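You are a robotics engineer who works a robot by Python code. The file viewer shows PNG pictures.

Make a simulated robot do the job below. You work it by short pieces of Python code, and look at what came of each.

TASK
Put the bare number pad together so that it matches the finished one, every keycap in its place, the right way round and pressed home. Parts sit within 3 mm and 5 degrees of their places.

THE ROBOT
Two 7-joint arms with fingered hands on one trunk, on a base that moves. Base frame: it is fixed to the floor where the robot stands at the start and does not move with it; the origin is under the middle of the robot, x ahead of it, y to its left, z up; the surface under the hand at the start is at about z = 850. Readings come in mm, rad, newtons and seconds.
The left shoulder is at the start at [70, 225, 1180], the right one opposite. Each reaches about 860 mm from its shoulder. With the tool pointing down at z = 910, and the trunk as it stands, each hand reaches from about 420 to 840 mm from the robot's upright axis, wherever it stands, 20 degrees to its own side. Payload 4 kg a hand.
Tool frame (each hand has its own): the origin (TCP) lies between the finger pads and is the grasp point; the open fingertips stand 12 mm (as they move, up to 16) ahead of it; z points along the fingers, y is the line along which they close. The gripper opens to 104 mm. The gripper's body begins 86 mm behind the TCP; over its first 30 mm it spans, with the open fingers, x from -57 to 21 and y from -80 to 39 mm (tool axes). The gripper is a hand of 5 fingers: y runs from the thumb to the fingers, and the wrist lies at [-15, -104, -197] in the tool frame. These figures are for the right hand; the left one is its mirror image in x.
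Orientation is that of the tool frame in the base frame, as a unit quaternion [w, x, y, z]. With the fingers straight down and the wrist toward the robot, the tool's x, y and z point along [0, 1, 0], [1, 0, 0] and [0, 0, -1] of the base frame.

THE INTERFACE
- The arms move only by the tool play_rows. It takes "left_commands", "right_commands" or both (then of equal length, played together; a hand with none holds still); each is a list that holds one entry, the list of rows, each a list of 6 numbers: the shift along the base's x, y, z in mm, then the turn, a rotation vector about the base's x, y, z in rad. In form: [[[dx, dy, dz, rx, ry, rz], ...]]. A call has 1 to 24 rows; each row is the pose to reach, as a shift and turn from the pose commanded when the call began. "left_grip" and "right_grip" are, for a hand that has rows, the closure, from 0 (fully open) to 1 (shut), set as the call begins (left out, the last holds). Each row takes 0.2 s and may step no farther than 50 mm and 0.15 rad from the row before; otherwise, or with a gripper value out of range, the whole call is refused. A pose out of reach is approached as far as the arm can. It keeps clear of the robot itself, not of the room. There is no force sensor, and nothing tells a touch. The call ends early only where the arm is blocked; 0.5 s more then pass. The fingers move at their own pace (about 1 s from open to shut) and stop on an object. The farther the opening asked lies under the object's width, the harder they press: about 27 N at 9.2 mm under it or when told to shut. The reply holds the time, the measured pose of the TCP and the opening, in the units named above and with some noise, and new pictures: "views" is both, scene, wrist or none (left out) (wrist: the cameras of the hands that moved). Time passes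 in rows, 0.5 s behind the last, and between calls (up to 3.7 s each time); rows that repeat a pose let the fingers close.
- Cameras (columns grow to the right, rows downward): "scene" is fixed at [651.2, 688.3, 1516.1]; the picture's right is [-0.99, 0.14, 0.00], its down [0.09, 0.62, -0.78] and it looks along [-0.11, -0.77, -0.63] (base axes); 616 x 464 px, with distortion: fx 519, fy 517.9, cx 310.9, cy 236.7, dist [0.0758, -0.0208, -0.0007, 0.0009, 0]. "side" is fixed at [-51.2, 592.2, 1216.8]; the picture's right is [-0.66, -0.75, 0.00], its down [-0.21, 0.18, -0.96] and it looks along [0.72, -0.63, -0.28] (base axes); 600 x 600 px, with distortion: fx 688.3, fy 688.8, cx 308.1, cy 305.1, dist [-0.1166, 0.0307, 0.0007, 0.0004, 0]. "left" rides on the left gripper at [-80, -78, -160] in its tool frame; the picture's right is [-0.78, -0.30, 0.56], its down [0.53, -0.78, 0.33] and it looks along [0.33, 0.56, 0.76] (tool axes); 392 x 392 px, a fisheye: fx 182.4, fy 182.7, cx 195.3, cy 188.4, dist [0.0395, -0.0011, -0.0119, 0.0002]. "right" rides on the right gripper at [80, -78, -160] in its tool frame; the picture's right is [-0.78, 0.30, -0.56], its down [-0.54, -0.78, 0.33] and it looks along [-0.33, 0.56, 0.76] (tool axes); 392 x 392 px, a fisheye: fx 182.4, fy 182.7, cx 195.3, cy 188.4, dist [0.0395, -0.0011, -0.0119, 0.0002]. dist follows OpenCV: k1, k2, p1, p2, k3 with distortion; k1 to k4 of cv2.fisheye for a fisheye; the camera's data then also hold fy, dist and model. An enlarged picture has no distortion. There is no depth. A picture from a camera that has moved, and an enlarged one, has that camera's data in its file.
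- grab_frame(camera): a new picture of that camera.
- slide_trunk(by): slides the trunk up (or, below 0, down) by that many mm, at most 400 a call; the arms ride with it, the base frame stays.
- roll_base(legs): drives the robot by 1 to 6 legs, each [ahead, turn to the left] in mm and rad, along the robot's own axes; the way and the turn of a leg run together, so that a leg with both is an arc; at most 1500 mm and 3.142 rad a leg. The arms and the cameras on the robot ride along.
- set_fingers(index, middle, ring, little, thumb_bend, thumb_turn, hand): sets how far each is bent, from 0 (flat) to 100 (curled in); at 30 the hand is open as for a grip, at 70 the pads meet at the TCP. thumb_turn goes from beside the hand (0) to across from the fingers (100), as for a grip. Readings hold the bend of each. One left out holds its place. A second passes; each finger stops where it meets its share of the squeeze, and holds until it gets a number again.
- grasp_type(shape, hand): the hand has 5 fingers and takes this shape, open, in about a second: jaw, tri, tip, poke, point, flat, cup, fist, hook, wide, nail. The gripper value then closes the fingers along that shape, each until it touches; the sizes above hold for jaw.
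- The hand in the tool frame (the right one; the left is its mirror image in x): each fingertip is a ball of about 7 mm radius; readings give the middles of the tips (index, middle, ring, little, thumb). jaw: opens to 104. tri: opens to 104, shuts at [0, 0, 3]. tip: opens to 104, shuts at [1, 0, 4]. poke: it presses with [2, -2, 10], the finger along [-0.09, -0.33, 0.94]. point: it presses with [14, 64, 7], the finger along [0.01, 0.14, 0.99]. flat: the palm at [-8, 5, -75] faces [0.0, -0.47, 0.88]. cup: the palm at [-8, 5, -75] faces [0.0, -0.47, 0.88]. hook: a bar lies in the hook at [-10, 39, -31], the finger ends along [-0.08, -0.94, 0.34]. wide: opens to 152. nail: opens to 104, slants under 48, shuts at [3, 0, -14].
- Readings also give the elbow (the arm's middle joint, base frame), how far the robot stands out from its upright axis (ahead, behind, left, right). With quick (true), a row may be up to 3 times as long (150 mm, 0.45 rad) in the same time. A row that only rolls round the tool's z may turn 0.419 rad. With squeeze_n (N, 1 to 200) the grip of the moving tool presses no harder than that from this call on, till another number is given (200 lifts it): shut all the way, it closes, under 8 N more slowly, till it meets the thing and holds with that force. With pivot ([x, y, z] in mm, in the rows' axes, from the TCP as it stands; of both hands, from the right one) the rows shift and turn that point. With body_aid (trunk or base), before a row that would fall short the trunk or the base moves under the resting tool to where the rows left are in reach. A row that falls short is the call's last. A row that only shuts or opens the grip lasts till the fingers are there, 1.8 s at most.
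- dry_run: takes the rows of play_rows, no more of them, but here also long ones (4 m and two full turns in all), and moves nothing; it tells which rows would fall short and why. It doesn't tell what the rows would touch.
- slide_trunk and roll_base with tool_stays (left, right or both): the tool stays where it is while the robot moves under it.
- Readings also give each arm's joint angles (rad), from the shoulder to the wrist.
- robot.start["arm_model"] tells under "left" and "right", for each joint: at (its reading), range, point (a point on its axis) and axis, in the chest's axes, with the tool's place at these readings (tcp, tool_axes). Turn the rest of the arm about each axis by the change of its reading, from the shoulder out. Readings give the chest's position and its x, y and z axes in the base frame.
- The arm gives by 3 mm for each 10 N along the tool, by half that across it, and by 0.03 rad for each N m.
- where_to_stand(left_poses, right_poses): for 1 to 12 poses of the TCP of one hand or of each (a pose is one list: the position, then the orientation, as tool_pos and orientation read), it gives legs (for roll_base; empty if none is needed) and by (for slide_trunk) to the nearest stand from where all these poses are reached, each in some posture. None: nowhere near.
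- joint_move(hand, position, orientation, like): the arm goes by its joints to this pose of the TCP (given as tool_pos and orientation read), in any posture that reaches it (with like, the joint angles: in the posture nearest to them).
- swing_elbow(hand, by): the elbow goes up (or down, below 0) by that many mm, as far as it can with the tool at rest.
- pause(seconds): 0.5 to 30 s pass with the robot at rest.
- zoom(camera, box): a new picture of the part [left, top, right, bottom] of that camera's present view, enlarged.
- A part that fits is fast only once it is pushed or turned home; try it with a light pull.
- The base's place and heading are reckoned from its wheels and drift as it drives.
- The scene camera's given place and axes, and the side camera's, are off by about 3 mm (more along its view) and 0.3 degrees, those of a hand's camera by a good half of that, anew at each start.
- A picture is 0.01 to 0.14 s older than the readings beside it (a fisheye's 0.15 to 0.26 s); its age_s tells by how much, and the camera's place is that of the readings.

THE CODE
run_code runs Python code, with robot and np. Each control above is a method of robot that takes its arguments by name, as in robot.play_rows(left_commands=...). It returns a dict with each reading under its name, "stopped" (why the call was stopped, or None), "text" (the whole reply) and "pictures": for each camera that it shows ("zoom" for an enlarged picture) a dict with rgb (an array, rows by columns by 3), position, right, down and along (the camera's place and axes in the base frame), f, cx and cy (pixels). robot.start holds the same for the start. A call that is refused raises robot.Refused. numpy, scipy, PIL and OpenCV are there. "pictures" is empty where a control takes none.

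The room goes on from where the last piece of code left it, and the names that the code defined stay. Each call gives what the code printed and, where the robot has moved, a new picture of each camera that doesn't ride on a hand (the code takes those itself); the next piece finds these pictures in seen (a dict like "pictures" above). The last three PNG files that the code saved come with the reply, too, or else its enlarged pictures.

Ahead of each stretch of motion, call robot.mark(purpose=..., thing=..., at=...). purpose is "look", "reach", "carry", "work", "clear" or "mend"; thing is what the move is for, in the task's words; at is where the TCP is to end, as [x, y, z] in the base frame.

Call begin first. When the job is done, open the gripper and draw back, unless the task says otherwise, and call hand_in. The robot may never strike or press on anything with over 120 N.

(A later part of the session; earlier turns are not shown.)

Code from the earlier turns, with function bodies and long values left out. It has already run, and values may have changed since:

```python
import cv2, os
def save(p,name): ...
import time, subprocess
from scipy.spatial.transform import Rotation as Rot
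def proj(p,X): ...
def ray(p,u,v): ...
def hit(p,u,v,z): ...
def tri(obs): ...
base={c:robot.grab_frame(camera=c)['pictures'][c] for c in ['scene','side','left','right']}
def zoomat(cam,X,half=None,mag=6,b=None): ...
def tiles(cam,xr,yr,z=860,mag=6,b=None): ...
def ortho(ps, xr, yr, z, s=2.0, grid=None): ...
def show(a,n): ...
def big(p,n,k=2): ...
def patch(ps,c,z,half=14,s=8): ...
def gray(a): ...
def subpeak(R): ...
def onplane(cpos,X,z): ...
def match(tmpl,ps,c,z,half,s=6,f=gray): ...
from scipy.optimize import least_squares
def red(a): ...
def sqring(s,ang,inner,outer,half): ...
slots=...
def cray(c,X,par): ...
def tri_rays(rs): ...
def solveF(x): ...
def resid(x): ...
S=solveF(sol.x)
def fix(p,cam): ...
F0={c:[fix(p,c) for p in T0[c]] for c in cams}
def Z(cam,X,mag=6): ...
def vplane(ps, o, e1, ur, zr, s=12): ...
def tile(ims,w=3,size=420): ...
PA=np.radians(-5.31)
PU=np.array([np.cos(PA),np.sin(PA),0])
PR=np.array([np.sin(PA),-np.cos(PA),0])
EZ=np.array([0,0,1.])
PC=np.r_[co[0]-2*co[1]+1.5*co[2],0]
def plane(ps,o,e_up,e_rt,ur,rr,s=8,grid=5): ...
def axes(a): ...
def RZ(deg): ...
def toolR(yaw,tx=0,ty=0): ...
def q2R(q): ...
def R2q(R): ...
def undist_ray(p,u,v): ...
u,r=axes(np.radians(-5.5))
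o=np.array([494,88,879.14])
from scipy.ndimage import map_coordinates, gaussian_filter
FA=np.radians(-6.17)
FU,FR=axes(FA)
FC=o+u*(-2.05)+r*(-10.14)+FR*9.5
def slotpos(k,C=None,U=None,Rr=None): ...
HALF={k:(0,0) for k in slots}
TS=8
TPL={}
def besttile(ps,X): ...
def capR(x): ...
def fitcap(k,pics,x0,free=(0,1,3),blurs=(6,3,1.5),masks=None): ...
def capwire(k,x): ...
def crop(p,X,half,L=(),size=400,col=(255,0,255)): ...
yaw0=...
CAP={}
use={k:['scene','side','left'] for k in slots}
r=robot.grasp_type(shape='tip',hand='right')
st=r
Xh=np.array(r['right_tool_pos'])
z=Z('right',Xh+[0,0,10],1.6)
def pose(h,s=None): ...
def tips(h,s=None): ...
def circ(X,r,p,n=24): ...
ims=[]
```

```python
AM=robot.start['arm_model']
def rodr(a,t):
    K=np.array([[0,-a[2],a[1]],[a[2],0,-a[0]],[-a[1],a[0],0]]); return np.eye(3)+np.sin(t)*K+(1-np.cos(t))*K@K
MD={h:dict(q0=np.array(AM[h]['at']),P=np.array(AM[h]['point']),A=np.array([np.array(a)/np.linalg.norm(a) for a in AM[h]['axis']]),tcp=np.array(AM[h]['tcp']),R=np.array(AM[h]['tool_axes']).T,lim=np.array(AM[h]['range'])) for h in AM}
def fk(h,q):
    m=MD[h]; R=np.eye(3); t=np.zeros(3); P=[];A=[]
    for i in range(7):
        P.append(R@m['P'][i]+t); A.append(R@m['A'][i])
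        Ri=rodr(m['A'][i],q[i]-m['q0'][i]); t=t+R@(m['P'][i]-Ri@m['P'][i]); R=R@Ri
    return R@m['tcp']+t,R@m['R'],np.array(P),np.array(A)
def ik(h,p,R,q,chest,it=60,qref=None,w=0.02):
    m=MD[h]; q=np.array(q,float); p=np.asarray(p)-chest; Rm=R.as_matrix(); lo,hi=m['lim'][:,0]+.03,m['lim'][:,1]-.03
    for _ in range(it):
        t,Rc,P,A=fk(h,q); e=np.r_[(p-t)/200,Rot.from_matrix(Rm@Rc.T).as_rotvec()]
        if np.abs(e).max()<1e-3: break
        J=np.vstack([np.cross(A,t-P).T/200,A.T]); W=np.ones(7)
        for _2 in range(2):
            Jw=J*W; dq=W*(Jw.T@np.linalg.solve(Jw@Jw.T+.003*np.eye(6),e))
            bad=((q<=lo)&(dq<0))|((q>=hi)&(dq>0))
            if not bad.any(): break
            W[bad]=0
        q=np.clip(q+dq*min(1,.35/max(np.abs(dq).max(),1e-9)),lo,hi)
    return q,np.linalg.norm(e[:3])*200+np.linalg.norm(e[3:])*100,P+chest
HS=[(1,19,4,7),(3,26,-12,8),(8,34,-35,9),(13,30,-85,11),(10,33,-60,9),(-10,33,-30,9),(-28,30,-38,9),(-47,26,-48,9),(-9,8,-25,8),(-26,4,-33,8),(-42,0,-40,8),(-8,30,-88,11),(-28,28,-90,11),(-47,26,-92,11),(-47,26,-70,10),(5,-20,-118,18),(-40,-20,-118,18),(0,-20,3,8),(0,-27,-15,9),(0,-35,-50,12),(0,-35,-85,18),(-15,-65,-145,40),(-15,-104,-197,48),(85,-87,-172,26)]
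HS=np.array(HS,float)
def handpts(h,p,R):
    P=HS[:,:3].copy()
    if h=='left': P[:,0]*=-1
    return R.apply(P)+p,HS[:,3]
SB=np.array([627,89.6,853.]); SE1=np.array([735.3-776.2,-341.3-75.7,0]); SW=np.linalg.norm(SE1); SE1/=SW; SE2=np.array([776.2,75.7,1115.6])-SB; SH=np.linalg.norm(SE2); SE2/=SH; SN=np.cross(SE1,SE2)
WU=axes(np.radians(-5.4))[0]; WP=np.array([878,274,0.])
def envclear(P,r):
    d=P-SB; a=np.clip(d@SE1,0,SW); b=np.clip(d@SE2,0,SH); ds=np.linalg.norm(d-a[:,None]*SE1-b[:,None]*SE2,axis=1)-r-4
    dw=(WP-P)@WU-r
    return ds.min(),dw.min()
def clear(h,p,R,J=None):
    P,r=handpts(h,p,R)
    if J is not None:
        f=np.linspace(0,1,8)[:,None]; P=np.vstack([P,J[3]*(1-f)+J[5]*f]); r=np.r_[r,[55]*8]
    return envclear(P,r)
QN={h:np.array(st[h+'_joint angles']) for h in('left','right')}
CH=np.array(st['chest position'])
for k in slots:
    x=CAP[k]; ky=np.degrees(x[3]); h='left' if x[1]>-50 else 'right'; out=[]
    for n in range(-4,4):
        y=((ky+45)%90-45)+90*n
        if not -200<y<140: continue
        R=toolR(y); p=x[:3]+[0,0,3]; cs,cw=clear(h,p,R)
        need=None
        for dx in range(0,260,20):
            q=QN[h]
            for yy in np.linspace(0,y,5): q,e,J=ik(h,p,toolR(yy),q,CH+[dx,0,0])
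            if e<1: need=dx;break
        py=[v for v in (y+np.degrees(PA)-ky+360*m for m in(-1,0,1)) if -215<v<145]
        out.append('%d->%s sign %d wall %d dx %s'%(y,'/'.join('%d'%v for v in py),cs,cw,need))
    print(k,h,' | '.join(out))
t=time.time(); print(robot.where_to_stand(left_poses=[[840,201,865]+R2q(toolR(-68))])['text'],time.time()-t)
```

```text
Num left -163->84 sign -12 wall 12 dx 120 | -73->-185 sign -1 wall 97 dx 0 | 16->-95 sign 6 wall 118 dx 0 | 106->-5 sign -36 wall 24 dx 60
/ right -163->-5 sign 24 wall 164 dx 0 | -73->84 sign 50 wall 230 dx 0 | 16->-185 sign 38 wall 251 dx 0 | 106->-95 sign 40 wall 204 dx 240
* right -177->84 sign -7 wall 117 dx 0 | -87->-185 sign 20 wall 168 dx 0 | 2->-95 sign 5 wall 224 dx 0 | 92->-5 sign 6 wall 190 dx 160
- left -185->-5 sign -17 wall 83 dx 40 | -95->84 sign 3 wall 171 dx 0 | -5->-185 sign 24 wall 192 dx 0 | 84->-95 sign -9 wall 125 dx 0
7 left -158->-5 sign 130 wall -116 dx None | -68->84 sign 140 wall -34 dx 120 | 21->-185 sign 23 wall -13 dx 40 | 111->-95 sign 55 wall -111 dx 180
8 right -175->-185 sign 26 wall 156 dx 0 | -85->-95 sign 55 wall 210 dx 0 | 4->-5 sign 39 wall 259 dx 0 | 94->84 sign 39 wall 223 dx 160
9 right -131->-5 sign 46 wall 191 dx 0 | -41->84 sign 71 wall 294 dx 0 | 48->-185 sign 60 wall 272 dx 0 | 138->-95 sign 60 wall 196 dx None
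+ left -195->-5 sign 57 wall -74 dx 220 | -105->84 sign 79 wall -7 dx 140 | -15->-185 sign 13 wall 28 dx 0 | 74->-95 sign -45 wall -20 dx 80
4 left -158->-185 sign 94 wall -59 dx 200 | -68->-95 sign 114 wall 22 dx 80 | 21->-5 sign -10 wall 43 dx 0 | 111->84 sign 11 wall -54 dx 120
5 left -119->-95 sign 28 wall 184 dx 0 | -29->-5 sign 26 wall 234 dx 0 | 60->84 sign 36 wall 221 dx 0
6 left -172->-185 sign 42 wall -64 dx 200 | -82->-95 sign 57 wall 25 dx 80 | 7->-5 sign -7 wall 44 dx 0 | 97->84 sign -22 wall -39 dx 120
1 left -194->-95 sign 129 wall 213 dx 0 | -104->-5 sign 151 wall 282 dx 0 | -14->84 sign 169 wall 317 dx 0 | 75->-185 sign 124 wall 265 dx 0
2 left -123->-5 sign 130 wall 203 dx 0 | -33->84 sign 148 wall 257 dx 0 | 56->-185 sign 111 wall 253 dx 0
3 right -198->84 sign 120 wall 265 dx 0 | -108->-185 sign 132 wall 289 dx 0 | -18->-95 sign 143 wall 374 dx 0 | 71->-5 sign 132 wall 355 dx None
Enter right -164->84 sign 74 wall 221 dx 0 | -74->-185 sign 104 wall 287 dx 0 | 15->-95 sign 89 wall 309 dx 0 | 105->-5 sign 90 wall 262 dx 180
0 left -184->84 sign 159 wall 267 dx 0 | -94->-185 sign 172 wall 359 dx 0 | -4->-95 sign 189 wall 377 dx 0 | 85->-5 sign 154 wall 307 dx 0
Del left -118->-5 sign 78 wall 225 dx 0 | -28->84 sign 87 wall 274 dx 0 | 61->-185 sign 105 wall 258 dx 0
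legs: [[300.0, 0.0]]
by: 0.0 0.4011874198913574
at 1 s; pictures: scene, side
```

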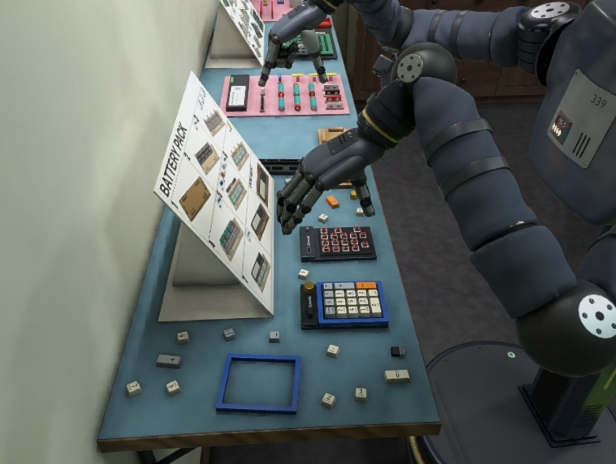

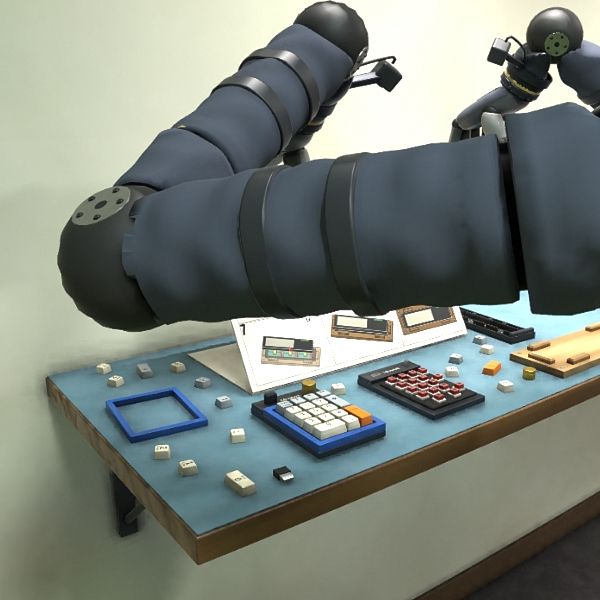

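```python
def edgefit(wirefn,x0,pics,free,sc,rng=(1.5,0.7,0.4),chan=None):
    # maximise the gradient across model edges; wirefn(x,p)->list of segments
    x=np.array(x0,float); free=list(free)
    for rg in rng:
        meas=[]
        for ps in pics:
            p0=ps if isinstance(ps,dict) else ps[0]
            for si,(a,b) in enumerate(wirefn(x,p0)):
                n=max(2,int(np.linalg.norm(b-a)/4))
                for t in (np.arange(n)+.5)/n*0.8+0.1:
                    X=a+(b-a)*t; p=besttile(ps,X); uv=proj(p,X); d=proj(p,X+(b-a)*.01)-uv; d/=np.linalg.norm(d); nn=np.array([-d[1],d[0]])
                    ppm=np.linalg.norm(proj(p,X+np.cross((X-p['position'])/np.linalg.norm(X-p['position']),(b-a)/np.linalg.norm(b-a)))-uv)
                    ss=np.linspace(-rg-.4,rg+.4,41)*ppm; H,W=p['rgb'].shape[:2]
                    if not(8<uv[0]<W-8 and 8<uv[1]<H-8): continue
                    pts=uv+ss[:,None,None]*nn+np.linspace(-1,1,7)[None,:,None]*ppm*d
                    v=np.stack([map_coordinates(p['rgb'][...,c].astype(np.float32),[pts[...,1],pts[...,0]],order=1,mode='nearest').mean(1) for c in range(3)],-1)
                    g=np.linalg.norm(gaussian_filter(v,(0.8/(ss[1]-ss[0]),0),order=(1,0),mode='nearest'),axis=1)/(ss[1]-ss[0]); g[np.abs(ss)>rg*ppm]=0
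                    i=g.argmax()
                    if g[i]>2.5: meas.append((p,si,t,uv+ss[i]*nn,nn,ppm))
        x1=x.copy()
        def res(d):
            xx=x1.copy(); xx[free]+=d*sc; out=[]; cache={}
            for p,si,t,m,nn,ppm in meas:
                key=tuple(p['position'])
                if key not in cache: cache[key]=wirefn(xx,p,x1)
                a,b=cache[key][si]; out.append((proj(p,a+(b-a)*t)-m)@nn/ppm)
            return np.r_[out,d*0.02]
        s=least_squares(res,np.zeros(len(free)),loss='cauchy',f_scale=0.15,diff_step=1e-3); x[free]+=s.x*sc
    return x,len(meas),np.median(np.abs(s.fun)).round(2)
def framewire(x,p=None,ref=None):
    R=capR(x); L=[]
    for hu,hr in((57.9,47.4),(50,40.5)):
        a=R.apply([[hu,hr,0],[hu,-hr,0],[-hu,-hr,0],[-hu,hr,0]])+x[:3]; L+=[(a[i],a[(i+1)%4]) for i in range(4)]
    return L
u,r_=axes(np.radians(-11)); x0=np.r_[np.array([657,217,860])-0.5*u-2*r_,np.radians(-11),0,0]
FRM,n,e=edgefit(framewire,x0,[F0['scene'],F0['side'],F0['left']],[0,1,2,3],np.array([1,1,1,.02])); print(FRM[:3],np.degrees(FRM[3]),n,e)
x0=np.r_[FC[:2],870,FA,0,0]; xf,n,e=edgefit(lambda x,p=None,ref=None:framewire(x)[:4],x0,[F0['scene'],F0['side'],F0['left']],[0,1,2,3],np.array([1,1,1,.02])); print('finished',xf[:3],np.degrees(xf[3]),n,e,FC)

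CMD={h:dict(p=pose(h,robot.start)[0],a=np.zeros(3),g=0.) for h in('left','right')}
for h in CMD: CMD[h]['R']=pose(h,robot.start)[1]
LOG=[]
def path(h,wps,vmax=40,wmax=0.135):
    # wps: (pos,(yaw,tx,ty)[,mm per row]); returns absolute rows
    p0,a0=CMD[h]['p'],CMD[h]['a']; rows=[]
    for w in wps:
        p1=np.array(w[0],float); a1=a0 if w[1] is None else np.array((list(np.atleast_1d(w[1]))+[0,0])[:3],float); v=w[2] if len(w)>2 else vmax
        n=max(1,int(np.ceil(max(np.linalg.norm(p1-p0)/v,np.radians(np.linalg.norm(a1-a0))/wmax)-1e-6)))
        for i in range(1,n+1): rows.append((p0+(p1-p0)*i/n,a0+(a1-a0)*i/n))
        p0,a0=p1,a1
    return rows
def rel(h,rows): 
    return [[*(p-CMD[h]['p']).tolist(),*(toolR(*a)*CMD[h]['R'].inv()).as_rotvec().tolist()] for p,a in rows]
def check(h,rows):
    cl=np.array([clear(h,p,toolR(*a)) for p,a in rows]); idx=np.unique(np.linspace(0,len(rows)-1,min(24,len(rows))).round().astype(int))
    r=robot.dry_run(**{h+'_commands':[rel(h,[rows[i] for i in idx])]})
    print('rows',len(rows),'sign %.0f wall %.0f'%tuple(cl.min(0)),r['text'].split('\n')[0][:330]); return 'every row is in reach' in r['text']
def play(R,grip=None,**kw):
    # R: {hand: rows}
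    global st
    n=max(len(v) for v in R.values()); R={h:v+[v[-1]]*(n-len(v)) for h,v in R.items()}; grip=grip or {}
    nc=int(np.ceil(n/24)); cut=np.linspace(0,n,nc+1).round().astype(int)
    for c in range(nc):
        a={}
        for h,v in R.items():
            a[h+'_commands']=[rel(h,v[cut[c]:cut[c+1]])]
            if c==0 and grip.get(h) is not None: a[h+'_grip']=float(np.clip(1-grip[h]/104,0,1)); CMD[h]['g']=grip[h]
        st=robot.play_rows(**a,**kw)
        for h,v in R.items():
            p,an=v[cut[c+1]-1]; CMD[h].update(p=p.copy(),a=an.copy(),R=toolR(*an))
        if st['stopped']: print('STOPPED',st['stopped'],st['text']); raise RuntimeError('stopped')
    for h in R: rep(h)
    return st
def rep(h):
    p,R=pose(h); ft=np.array(st[h+'_fingertips'])
    print(h,'t %.1f'%st['t'],p,'err',(p-CMD[h]['p']).round(1),np.degrees((R*CMD[h]['R'].inv()).as_rotvec()).round(2),'w',st[h+'_grip_width'],'idx',ft[0],'th',ft[4])
def go(h,wps,grip=None,**kw): return play({h:path(h,wps)},{h:grip},**kw)
fy=np.degrees(FRM[3])-90
rows=path('left',[([FRM[0]-15,FRM[1]-8,930],fy),([FRM[0],FRM[1],880],fy,25)]); check('left',rows)
```

```text
[656.95183056 219.2669866  859.8834398 ] -11.246936945883256 574 0.1
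finished [491.92392179  88.8618597  870.06638201] -6.200971488784332 302 0.18 [491.91026508  88.84483117 879.14      ]
rows 17 sign 81 wall 141 every row is in reach
at 1 s; pictures: scene, side
```

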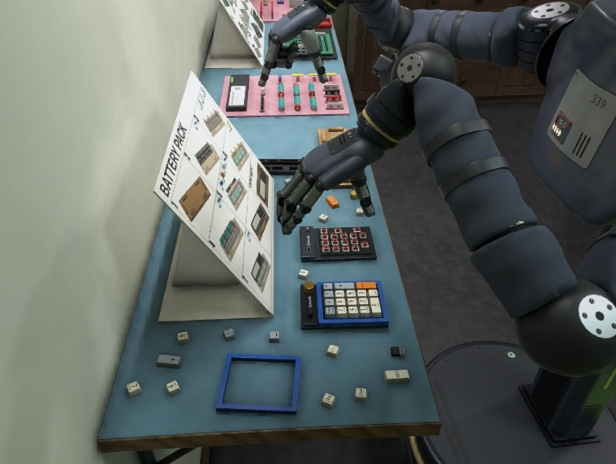

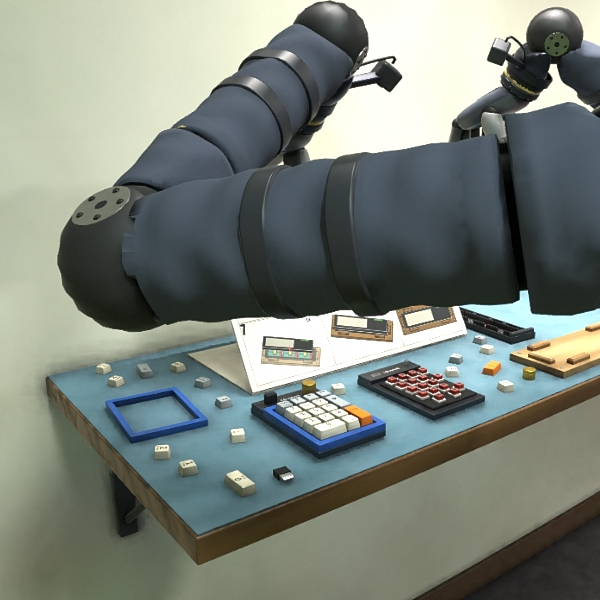

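```python
robot.mark(purpose='reach',thing='blue frame',at=[657,219,862])
play({'left':rows})
def tipviews(h,camsl,extra=(),half=20,name='a.png',which=(0,4)):
    ims=[]
    for i in which:
        X=tips(h)[i]
        for c in camsl:
            p=Z(c,X,8 if c in('scene','side') else 5); ims.append(crop(p,X,half,circ(X,7.5 if i==4 else 6.5,p)+list(extra)))
    show(tile(ims,len(camsl),400),name)
tipviews('left',['scene','side','left'],framewire(FRM),30)
pl=Z('left',FRM[:3],2.2); show(crop(pl,FRM[:3],85,framewire(FRM),900),'b.png')
```

```text
left t 4.8 [659.2 217.2 878.8] err [ 2.2 -2.1 -1.2] [-0.11  0.01 -0.  ] w 103.7 idx [-6.4 57.7  2.7] th [ -0.2 -59.1   2.4]
at 5 s; pictures: scene, side, a.png, b.png
```

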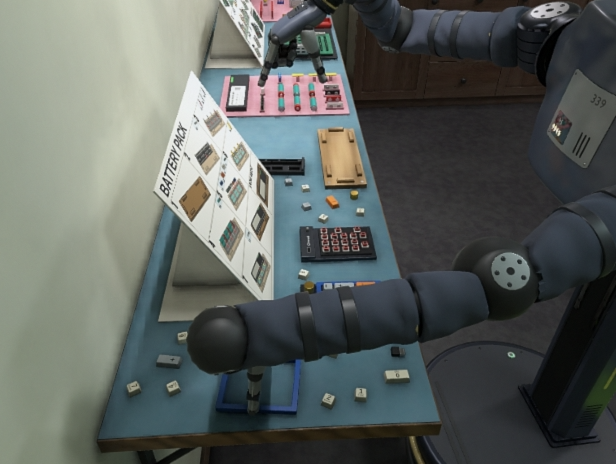

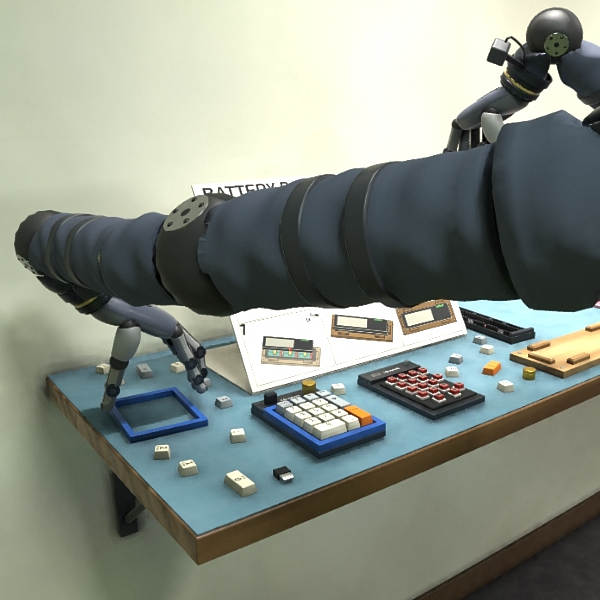

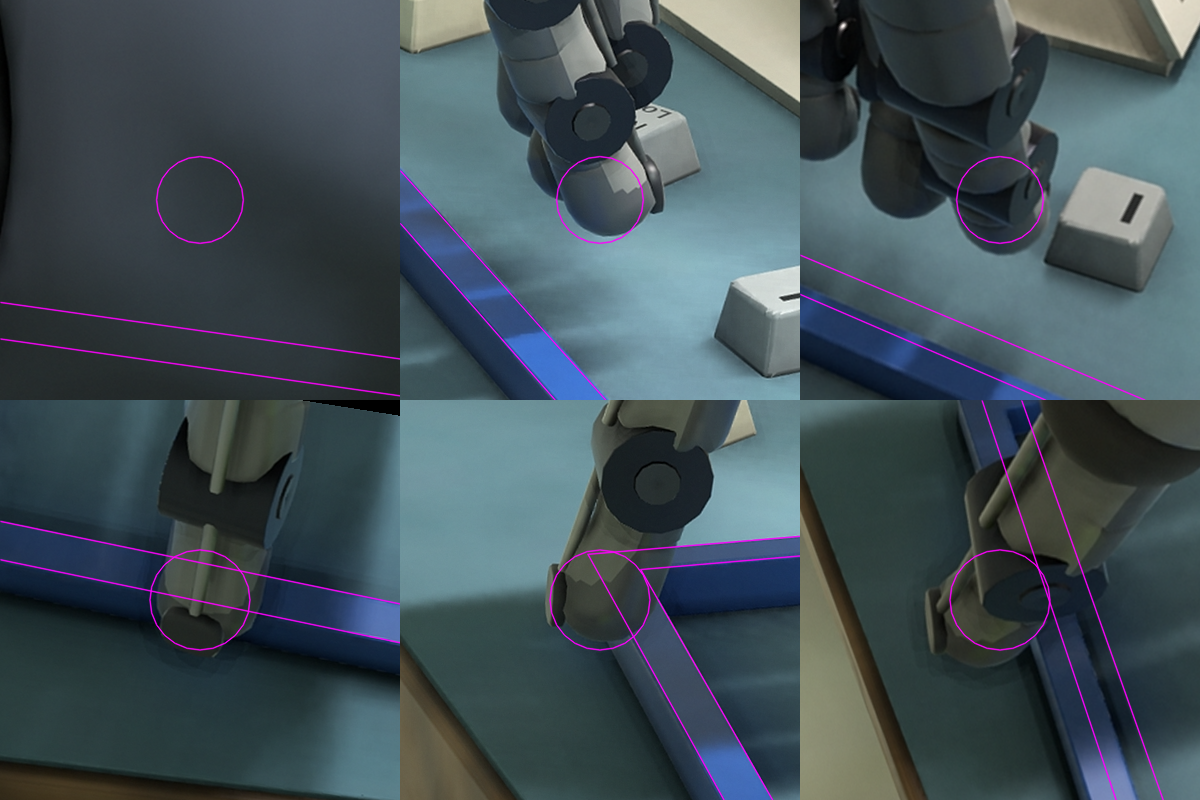

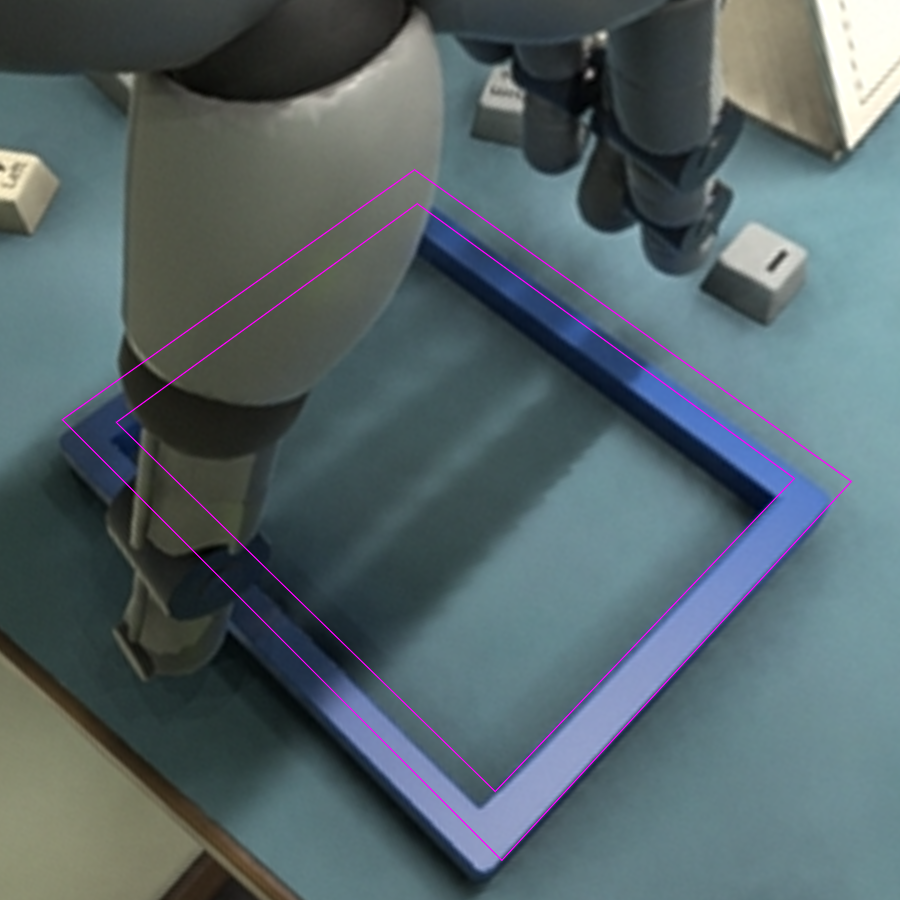

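```python
r=robot.grab_frame(camera='left'); print(r['text']); print({k:v for k,v in r['pictures']['left'].items() if k!='rgb'}); print({k:v for k,v in pl.items() if k!='rgb'})
pl=Z('left',FRM[:3],2.2); print({k:v for k,v in pl.items() if k!='rgb'}); show(crop(pl,FRM[:3],85,framewire(FRM),900),'b.png')
```

```text
taken
{'position': array([ 594.7,  311.7, 1038.6]), 'right': array([-0.7037,  0.4378, -0.5597]), 'down': array([ 0.6756,  0.6563, -0.3361]), 'along': array([ 0.2202, -0.6146, -0.7575]), 'f': 182.4, 'cx': 195.3, 'cy': 188.4, 'fy': 182.7, 'dist': array([ 0.0395, -0.0011, -0.0119,  0.0002]), 'model': 'fisheye', 'age_s': 0.249}
{'position': array([ 595.03409184,  313.35867913, 1038.10630989]), 'right': array([-0.70319764,  0.43629425, -0.56150425]), 'down': array([ 0.67535595,  0.65691177, -0.33539457]), 'along': array([ 0.22254121, -0.61501689, -0.75647676]), 'f': 310.7, 'cx': 159.7, 'cy': 104.6, 'age_s': 0.249}
{'position': array([ 595.03409184,  313.35867913, 1038.10630989]), 'right': array([-0.70319764,  0.43629425, -0.56150425]), 'down': array([ 0.67535595,  0.65691177, -0.33539457]), 'along': array([ 0.22254121, -0.61501689, -0.75647676]), 'f': 310.7, 'cx': 159.7, 'cy': 104.6, 'age_s': 0.249}
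at 5 s; pictures: b.png
```

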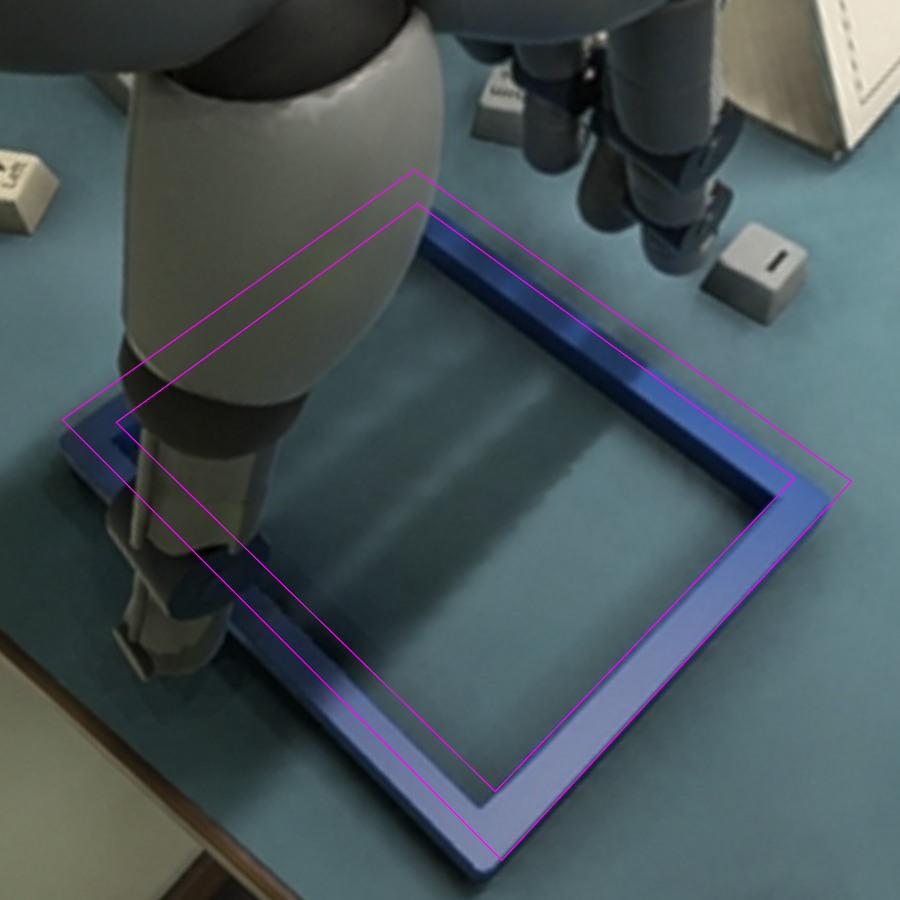

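```python
def wait(s=0.5):
    global st
    st=robot.pause(seconds=s)
wait(); rep('left'); print(st['chest position'],st['robot x, y, heading'])
tipviews('left',['scene','side','left'],framewire(FRM),30)
pl=Z('left',FRM[:3],2.2); show(crop(pl,FRM[:3],85,framewire(FRM),900),'b.png')
```

```text
left t 5.3 [656.6 217.1 878.9] err [-0.4 -2.2 -1.1] [0.   0.   0.11] w 103.7 idx [-6.4 57.7  2.7] th [ -0.2 -59.1   2.4]
[0.4, 0.7, 1178.7] [0.5, 1.8, 0.002]
at 5 s; pictures: scene, side, a.png, b.png
```

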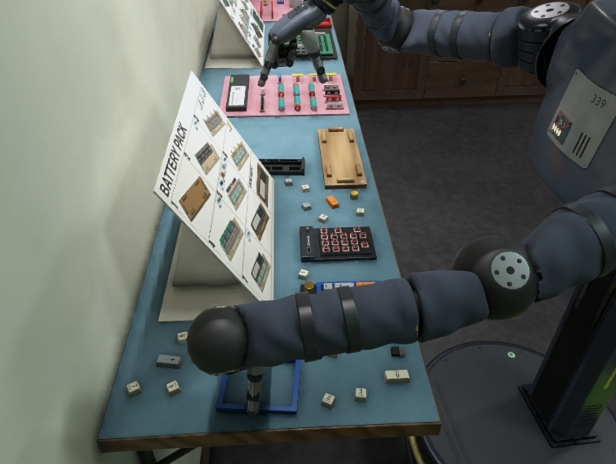

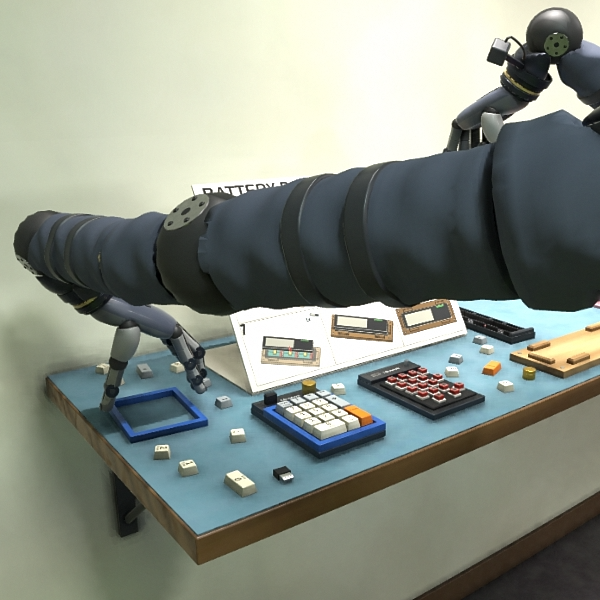

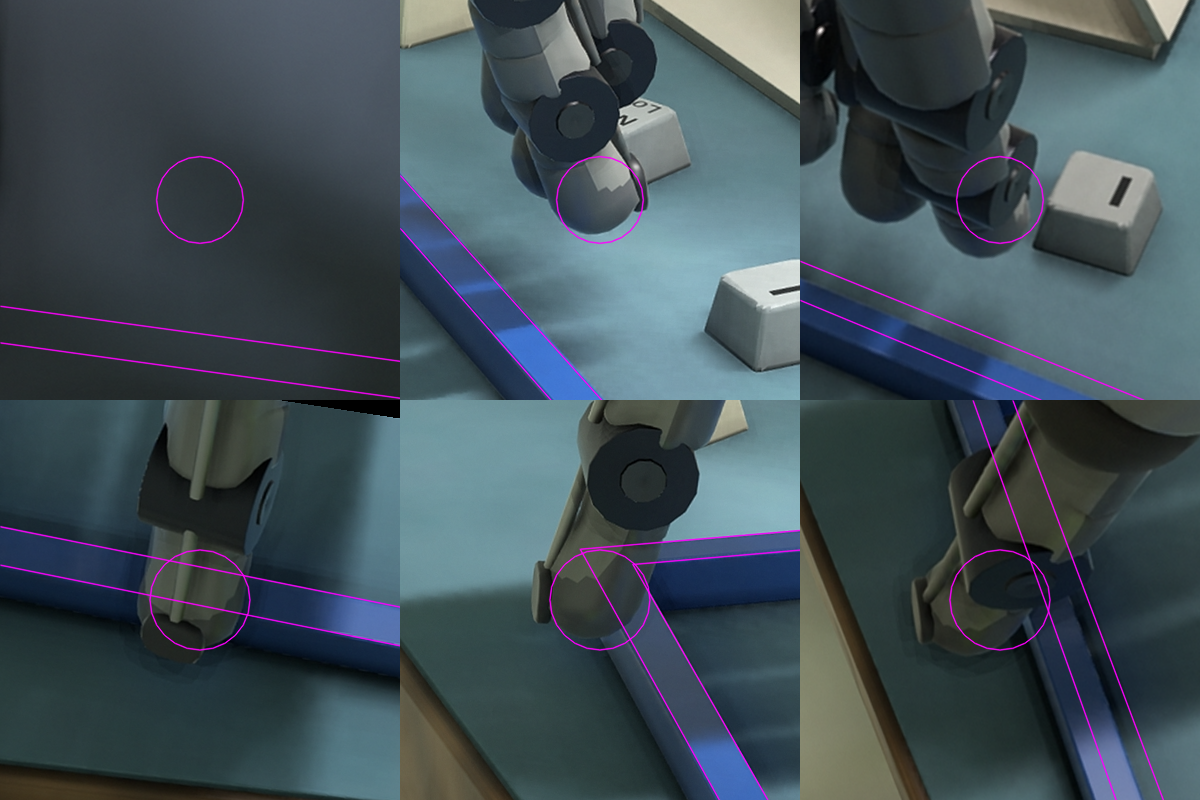

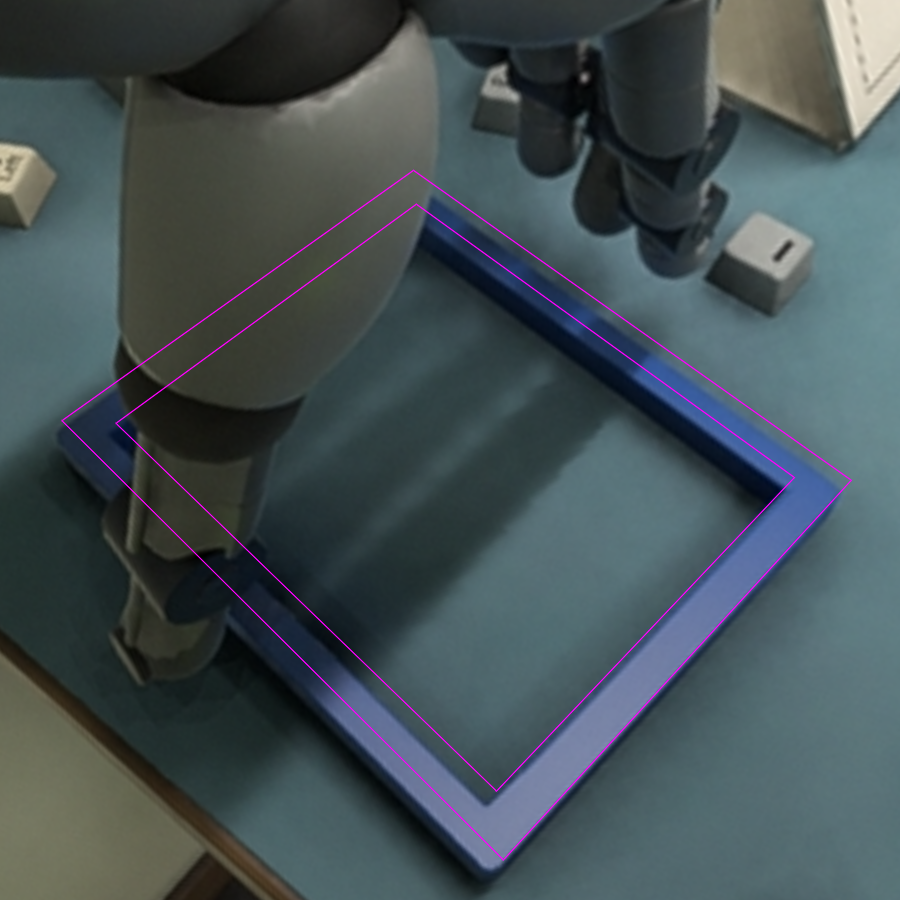

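```python
def camintool(p,h,s):
    P,R=pose(h,s); A=np.array([p['right'],p['down'],p['along']])
    return R.inv().apply(p['position']-P).round(2),R.inv().apply(A).round(4)
L1=robot.grab_frame(camera='left')['pictures']['left']
print(camintool(base['left'],'left',robot.start)); print(camintool(L1,'left',st)); print(camintool(base['right'],'right',robot.start))
print(st['text'])
for s in(robot.start,st):
    t,Rm,_,_=fk('left',np.array(s['left_joint angles'])); print(t+np.array(s['chest position'])-np.array(s['left_tool_pos']))
```

```text
(array([ -79.43,  -75.63, -159.58]), array([[-0.7753, -0.2956,  0.558 ],
       [ 0.5354, -0.7764,  0.3325],
       [ 0.335 ,  0.5566,  0.7603]]))
(array([ -79.  ,  -81.37, -159.5 ]), array([[-0.7751, -0.2937,  0.5594],
       [ 0.5354, -0.7755,  0.3348],
       [ 0.3355,  0.5589,  0.7582]]))
(array([  78.87,  -78.17, -160.72]), array([[-0.7767,  0.2984, -0.5548],
       [-0.5356, -0.7764,  0.3323],
       [-0.3315,  0.5552,  0.7628]]))
t: 5.3
left_tool_pos: [656.6, 217.1, 878.9]
left_orientation: [0.0, 0.995, -0.097, 0.0]
left_grip_width: 103.7
left_shape: jaw
left_bend: [30.0, 30.0, 30.0, 30.0, 30.0, 97.0]
left_fingertips: [[-6.4, 57.7, 2.7], [11.3, 58.9, 3.9], [27.9, 59.8, -0.3], [42.7, 57.1, -19.2], [-0.2, -59.1, 2.4]]
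left_joint angles: [1.307, 0.274, -0.911, 0.328, 1.576, -1.642, -1.775]
left_elbow: [383.5, 297.8, 1111.5]
right_tool_pos: [545.6, -263.6, 1117.2]
right_orientation: [0.001, 0.707, 0.707, 0.0]
right_grip_width: 104.2
right_shape: tip
right_bend: [30.0, 93.0, 95.0, 96.0, 30.0, 97.0]
right_fingertips: [[0.0, 58.7, 1.1], [-9.1, -4.3, -47.4], [-24.6, -6.5, -54.8], [-35.7, -7.6, -61.4], [0.0, -59.8, 1.9]]
right_joint angles: [1.274, 0.887, -0.724, 1.927, -2.072, 1.773, -2.398]
right_elbow: [284.7, -472.2, 1131.3]
trunk travel left (down, up): [-675.0, 265.0]
robot x, y, heading: [0.5, 1.8, 0.002]
stands out: [735.0, 270.0, 378.0, 554.0]
chest position: [0.4, 0.7, 1178.7]
chest axes: [[1.0, 0.0, -0.0003], [0.0, 1.0, 0.0001], [0.0003, -0.0001, 1.0]]
[ 0.62392769  1.41564911 -1.7131673 ]
[ 1.06777382  1.87685855 -0.82520129]
at 5 s; pictures: none, as the robot has not moved
```

```python
pf=np.array([FRM[0]-1,FRM[1]+1.3,862.0])
go('left',[(pf+[0,0,4],None,7),(pf,None,2)])
go('left',[(pf,None)],grip=80,squeeze_n=12)
print(st['left_fingertips'])
tipviews('left',['scene','side','left'],framewire(FRM),30)
```

```text
left t 6.8 [656.6 219.9 861.7] err [ 0.6 -0.7 -0.3] [-0.11  0.01  0.11] w 103.4 idx [-6.4 57.7  2.7] th [ -0.2 -59.1   2.4]
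left t 7.7 [657.3 221.6 861.9] err [ 1.3  1.  -0.1] [-0.01 -0.11  0.11] w 94.3 idx [-6.1 53.   4.1] th [ -0.3 -54.    3.5]
[[-6.1, 53.0, 4.1], [11.4, 53.3, 3.8], [27.4, 51.5, -0.1], [43.4, 48.8, -15.1], [-0.3, -54.0, 3.5]]
at 8 s; pictures: scene, side, a.png
```

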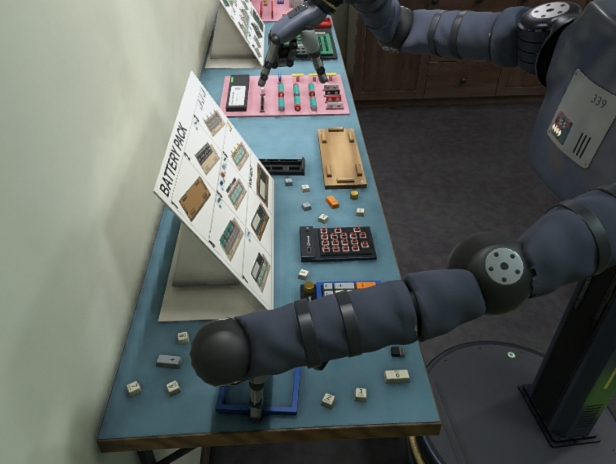

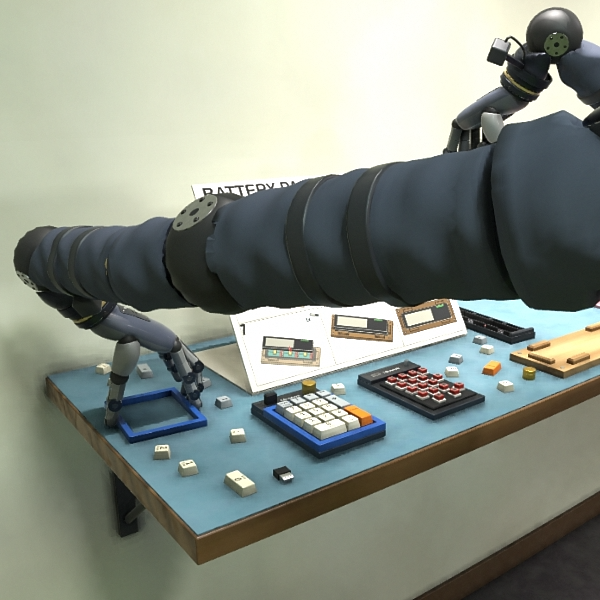

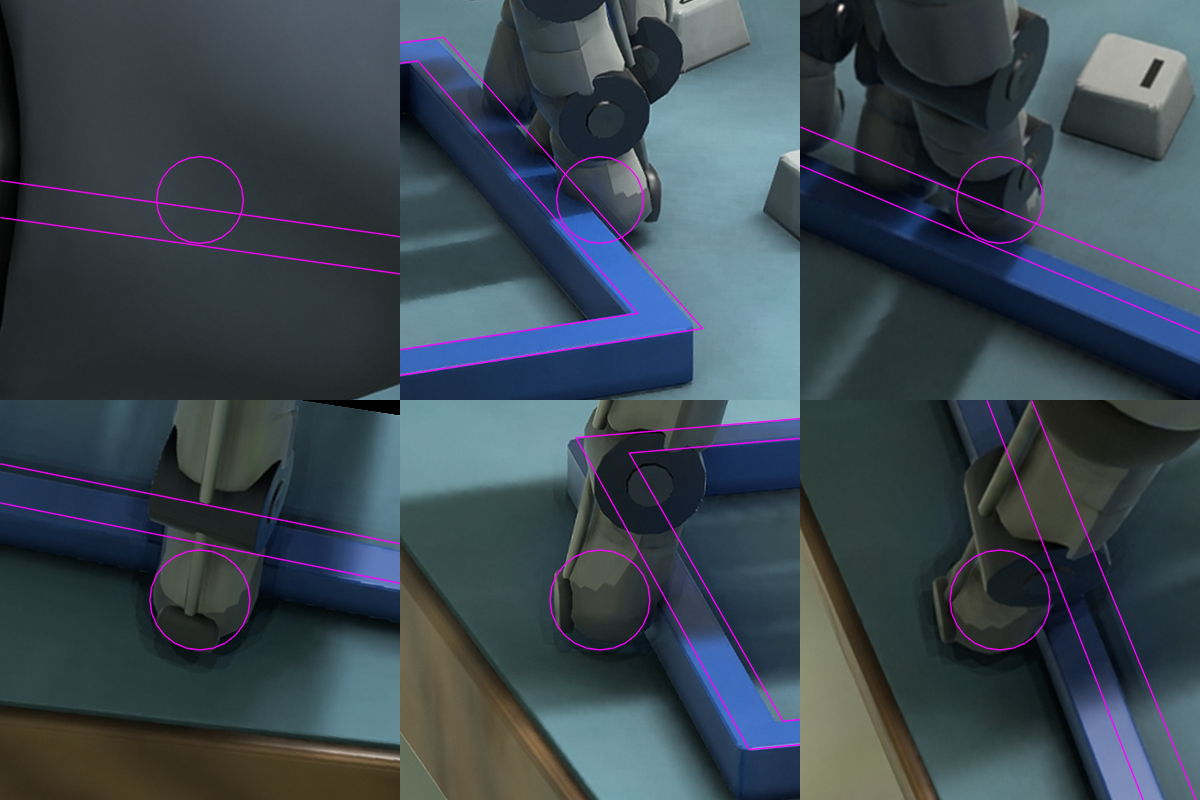

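```python
robot.mark(purpose='carry',thing='blue frame',at=[471,-78,872])
py=np.degrees(PA)-90
rows=path('left',[(pf+[0,0,16],None,8),([620,205,915],fy,25),([545,140,925],fy+2,35),([480,-50,912],py,35),([PC[0],PC[1],896],py,15),([PC[0],PC[1],888],py,4)])
if check('left',rows):
    play({'left':rows}); wait(); rep('left')
    x0=np.r_[PC[:2],886,PA,0,0]
    V={c:Z(c,x0[:3],3.5 if c!='left' else 2.2) for c in('scene','side','left')}
    show(tile([crop(V[c],x0[:3],80,framewire(x0),640) for c in V],2,640),'a.png')
```

```text
rows 19 sign 67 wall 143 every row is in reach
left t 11.9 [471.4 -77.6 887.4] err [ 0.6  0.3 -0.6] [-0.23 -0.1   0.15] w 93.5 idx [-6.  54.1  3.6] th [  0.5 -53.2   3.2]
left t 12.4 [471.4 -77.6 887.6] err [ 0.6  0.3 -0.4] [-0.23 -0.1   0.04] w 93.5 idx [-6.  54.1  3.6] th [  0.5 -53.2   3.2]
at 12 s; pictures: scene, side, a.png
```

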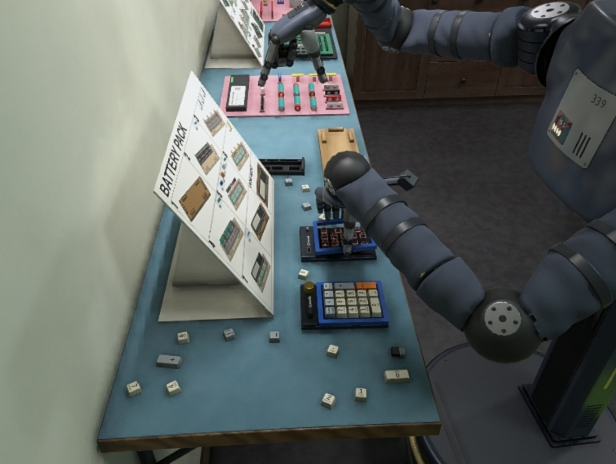

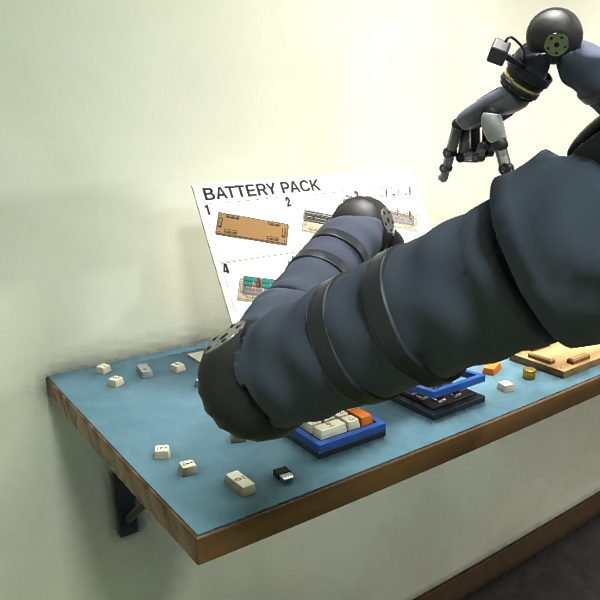

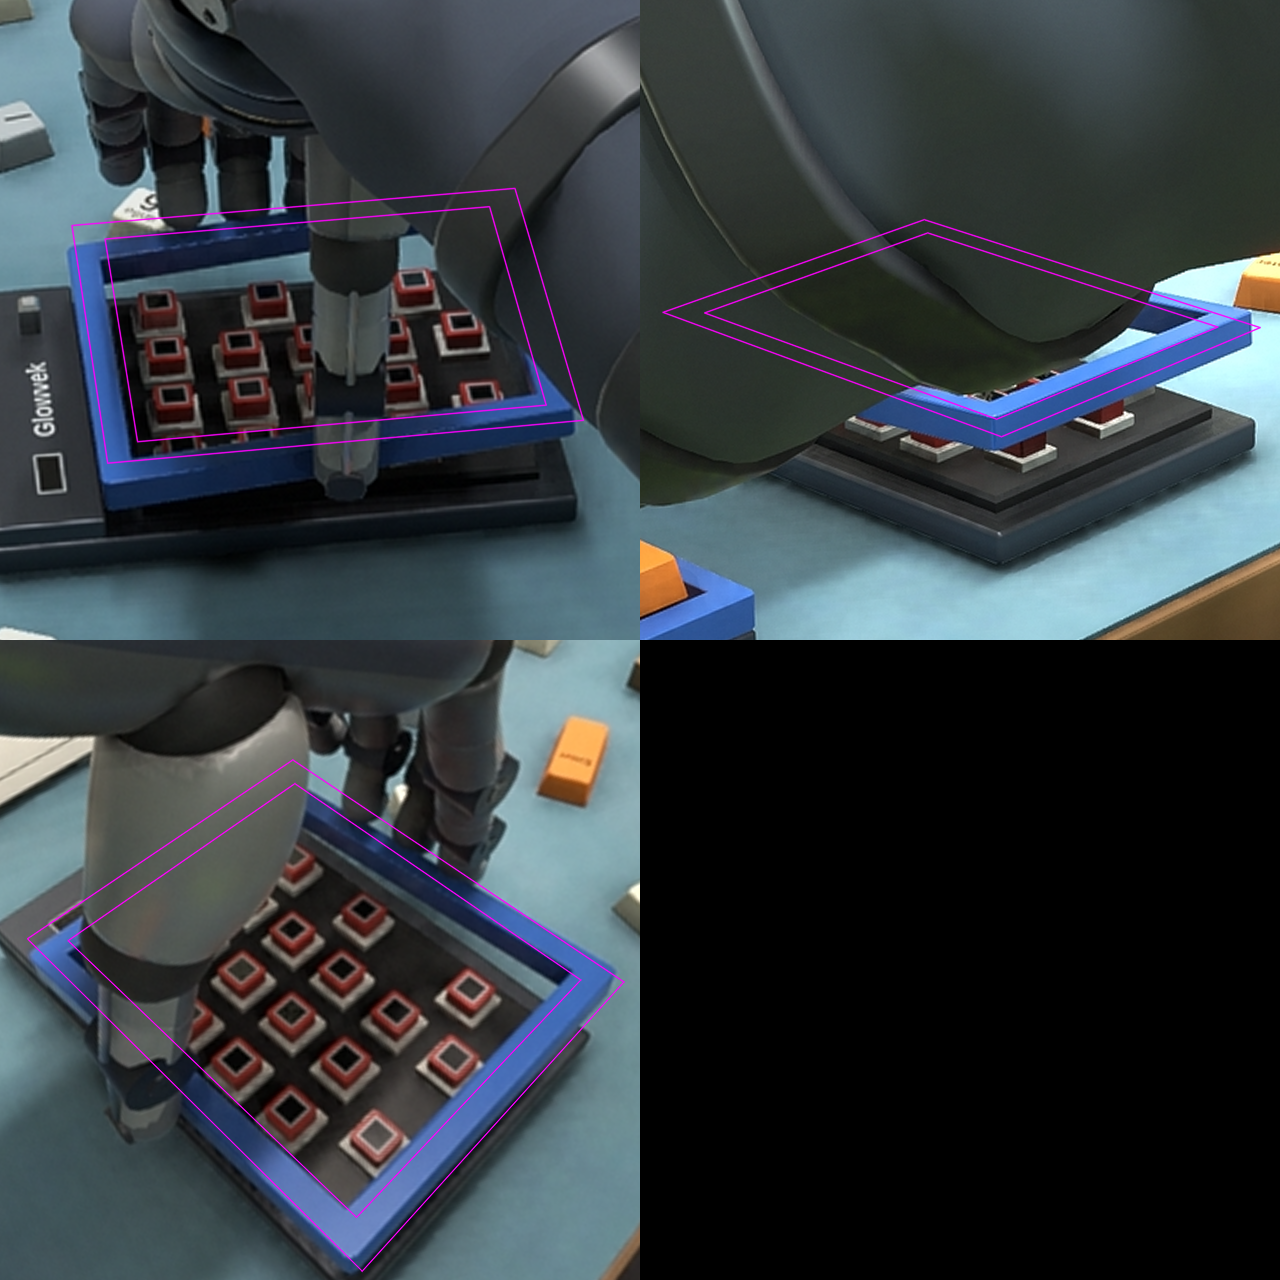

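```python
ZS=873.6; ZK=879.14
def shiftcam(p,d):
    q=dict(p); q['position']=p['position']+d[:3]; R=Rot.from_rotvec(d[3:])
    for k in('right','down','along'): q[k]=R.apply(p[k])
    return q
def lumi(a): return a.astype(np.float32)[...,1]
def socktmpl(s=8): return sqring(s,PA,3.55,4.8,4.6)
DONE=[]
def landmarks(p,skip=(),rng=4.0):
    out=[]; H,W=p['rgb'].shape[:2]
    for k in slots:
        if k in skip: continue
        X=slotpos(k)+EZ*(ZK if k in DONE else ZS); uv=proj(p,X)
        if not(12<uv[0]<W-12 and 12<uv[1]<H-12): continue
        if k in DONE:
            g=TPL[k][0]; hu,hr=g.shape[0]/TS/2+rng,g.shape[1]/TS/2+rng
            im=gray(plane(p,X,PU,PR,(-hu,hu+1e-6),(-hr,hr+1e-6),TS,0)); t=g; thr=.8
        else:
            hu=hr=4.625+rng; im=red(plane(p,X,PU,PR,(-hu,hu+1e-6),(-hr,hr+1e-6),TS,0)); t=sqring(8,0,3.55,4.8,4.625); thr=.75
        R=cv2.matchTemplate(cv2.GaussianBlur(im,(0,0),1.5),cv2.GaussianBlur(t,(0,0),1.5),cv2.TM_CCOEFF_NORMED); r,c,m=subpeak(R)
        if m>thr: out.append((k,X,X+PU*(rng-r/TS)+PR*(c/TS-rng),m))
    return out
def register(p,skip=(),verbose=True):
    lm=landmarks(p,skip)
    if len(lm)<2: print('few landmarks',len(lm)); return np.zeros(6)
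    X=np.array([l[1] for l in lm]); uv=proj(p,np.array([l[2] for l in lm])); ppm=p['f']/np.mean((X-p['position'])@p['along'])
    sg=np.array([2,2,2,.004,.004,.004])
    s=least_squares(lambda d:np.r_[((proj(shiftcam(p,d*sg),X)-uv)/ppm/.1).ravel(),d],np.zeros(6),loss='soft_l1')
    if verbose: print('reg n',len(lm),(s.x*sg)[:3].round(2),np.degrees((s.x*sg)[3:]).round(2),'rms %.2f'%(np.sqrt(np.mean(s.fun[:-6]**2))*.1))
    return s.x*sg
pl=Z('left',PC+EZ*875,3.5); dL=register(pl); VL=shiftcam(V['left'],dL)
pr=Z('right',PC+EZ*875,5); dR=register(pr); VR=shiftcam(pr,dR)
print([ (l[0],(l[2]-l[1]).round(2)[:2]) for l in landmarks(Z('scene',PC+EZ*875,6))])
x0=np.r_[PC[0]+1.5,PC[1],884.5,PA,0,np.radians(5)]
xf,n,e=edgefit(framewire,x0,[V['scene'],VL,V['side']],range(6),np.array([1,1,1,.02,.02,.02]),rng=(2.5,1.5,.8,.5)); print(xf[:3],np.degrees(xf[3:]),n,e)
show(tile([crop(p,x0[:3],80,framewire(xf),640) for p in(V['scene'],V['side'],VL,VR)],2,640),'a.png')
```

```text
reg n 12 [ 0.4  -1.32  0.03] [ 0.03  0.04 -0.08] rms 0.02
reg n 3 [ 0.    0.23 -0.04] [ 0.01  0.   -0.01] rms 0.01
[('/', array([-0.01,  0.09])), ('*', array([-0.  ,  0.06])), ('-', array([0.02, 0.2 ])), ('8', array([-0.03,  0.1 ])), ('9', array([-0.02,  0.04])), ('+', array([-0.  ,  0.21])), ('Enter', array([-0.02,  0.25])), ('Del', array([-0.06,  0.12]))]
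[472.79636936 -77.94317919 884.80757117] [-5.05001802  0.71247573  5.0966719 ] 346 0.21
at 12 s; pictures: a.png
```

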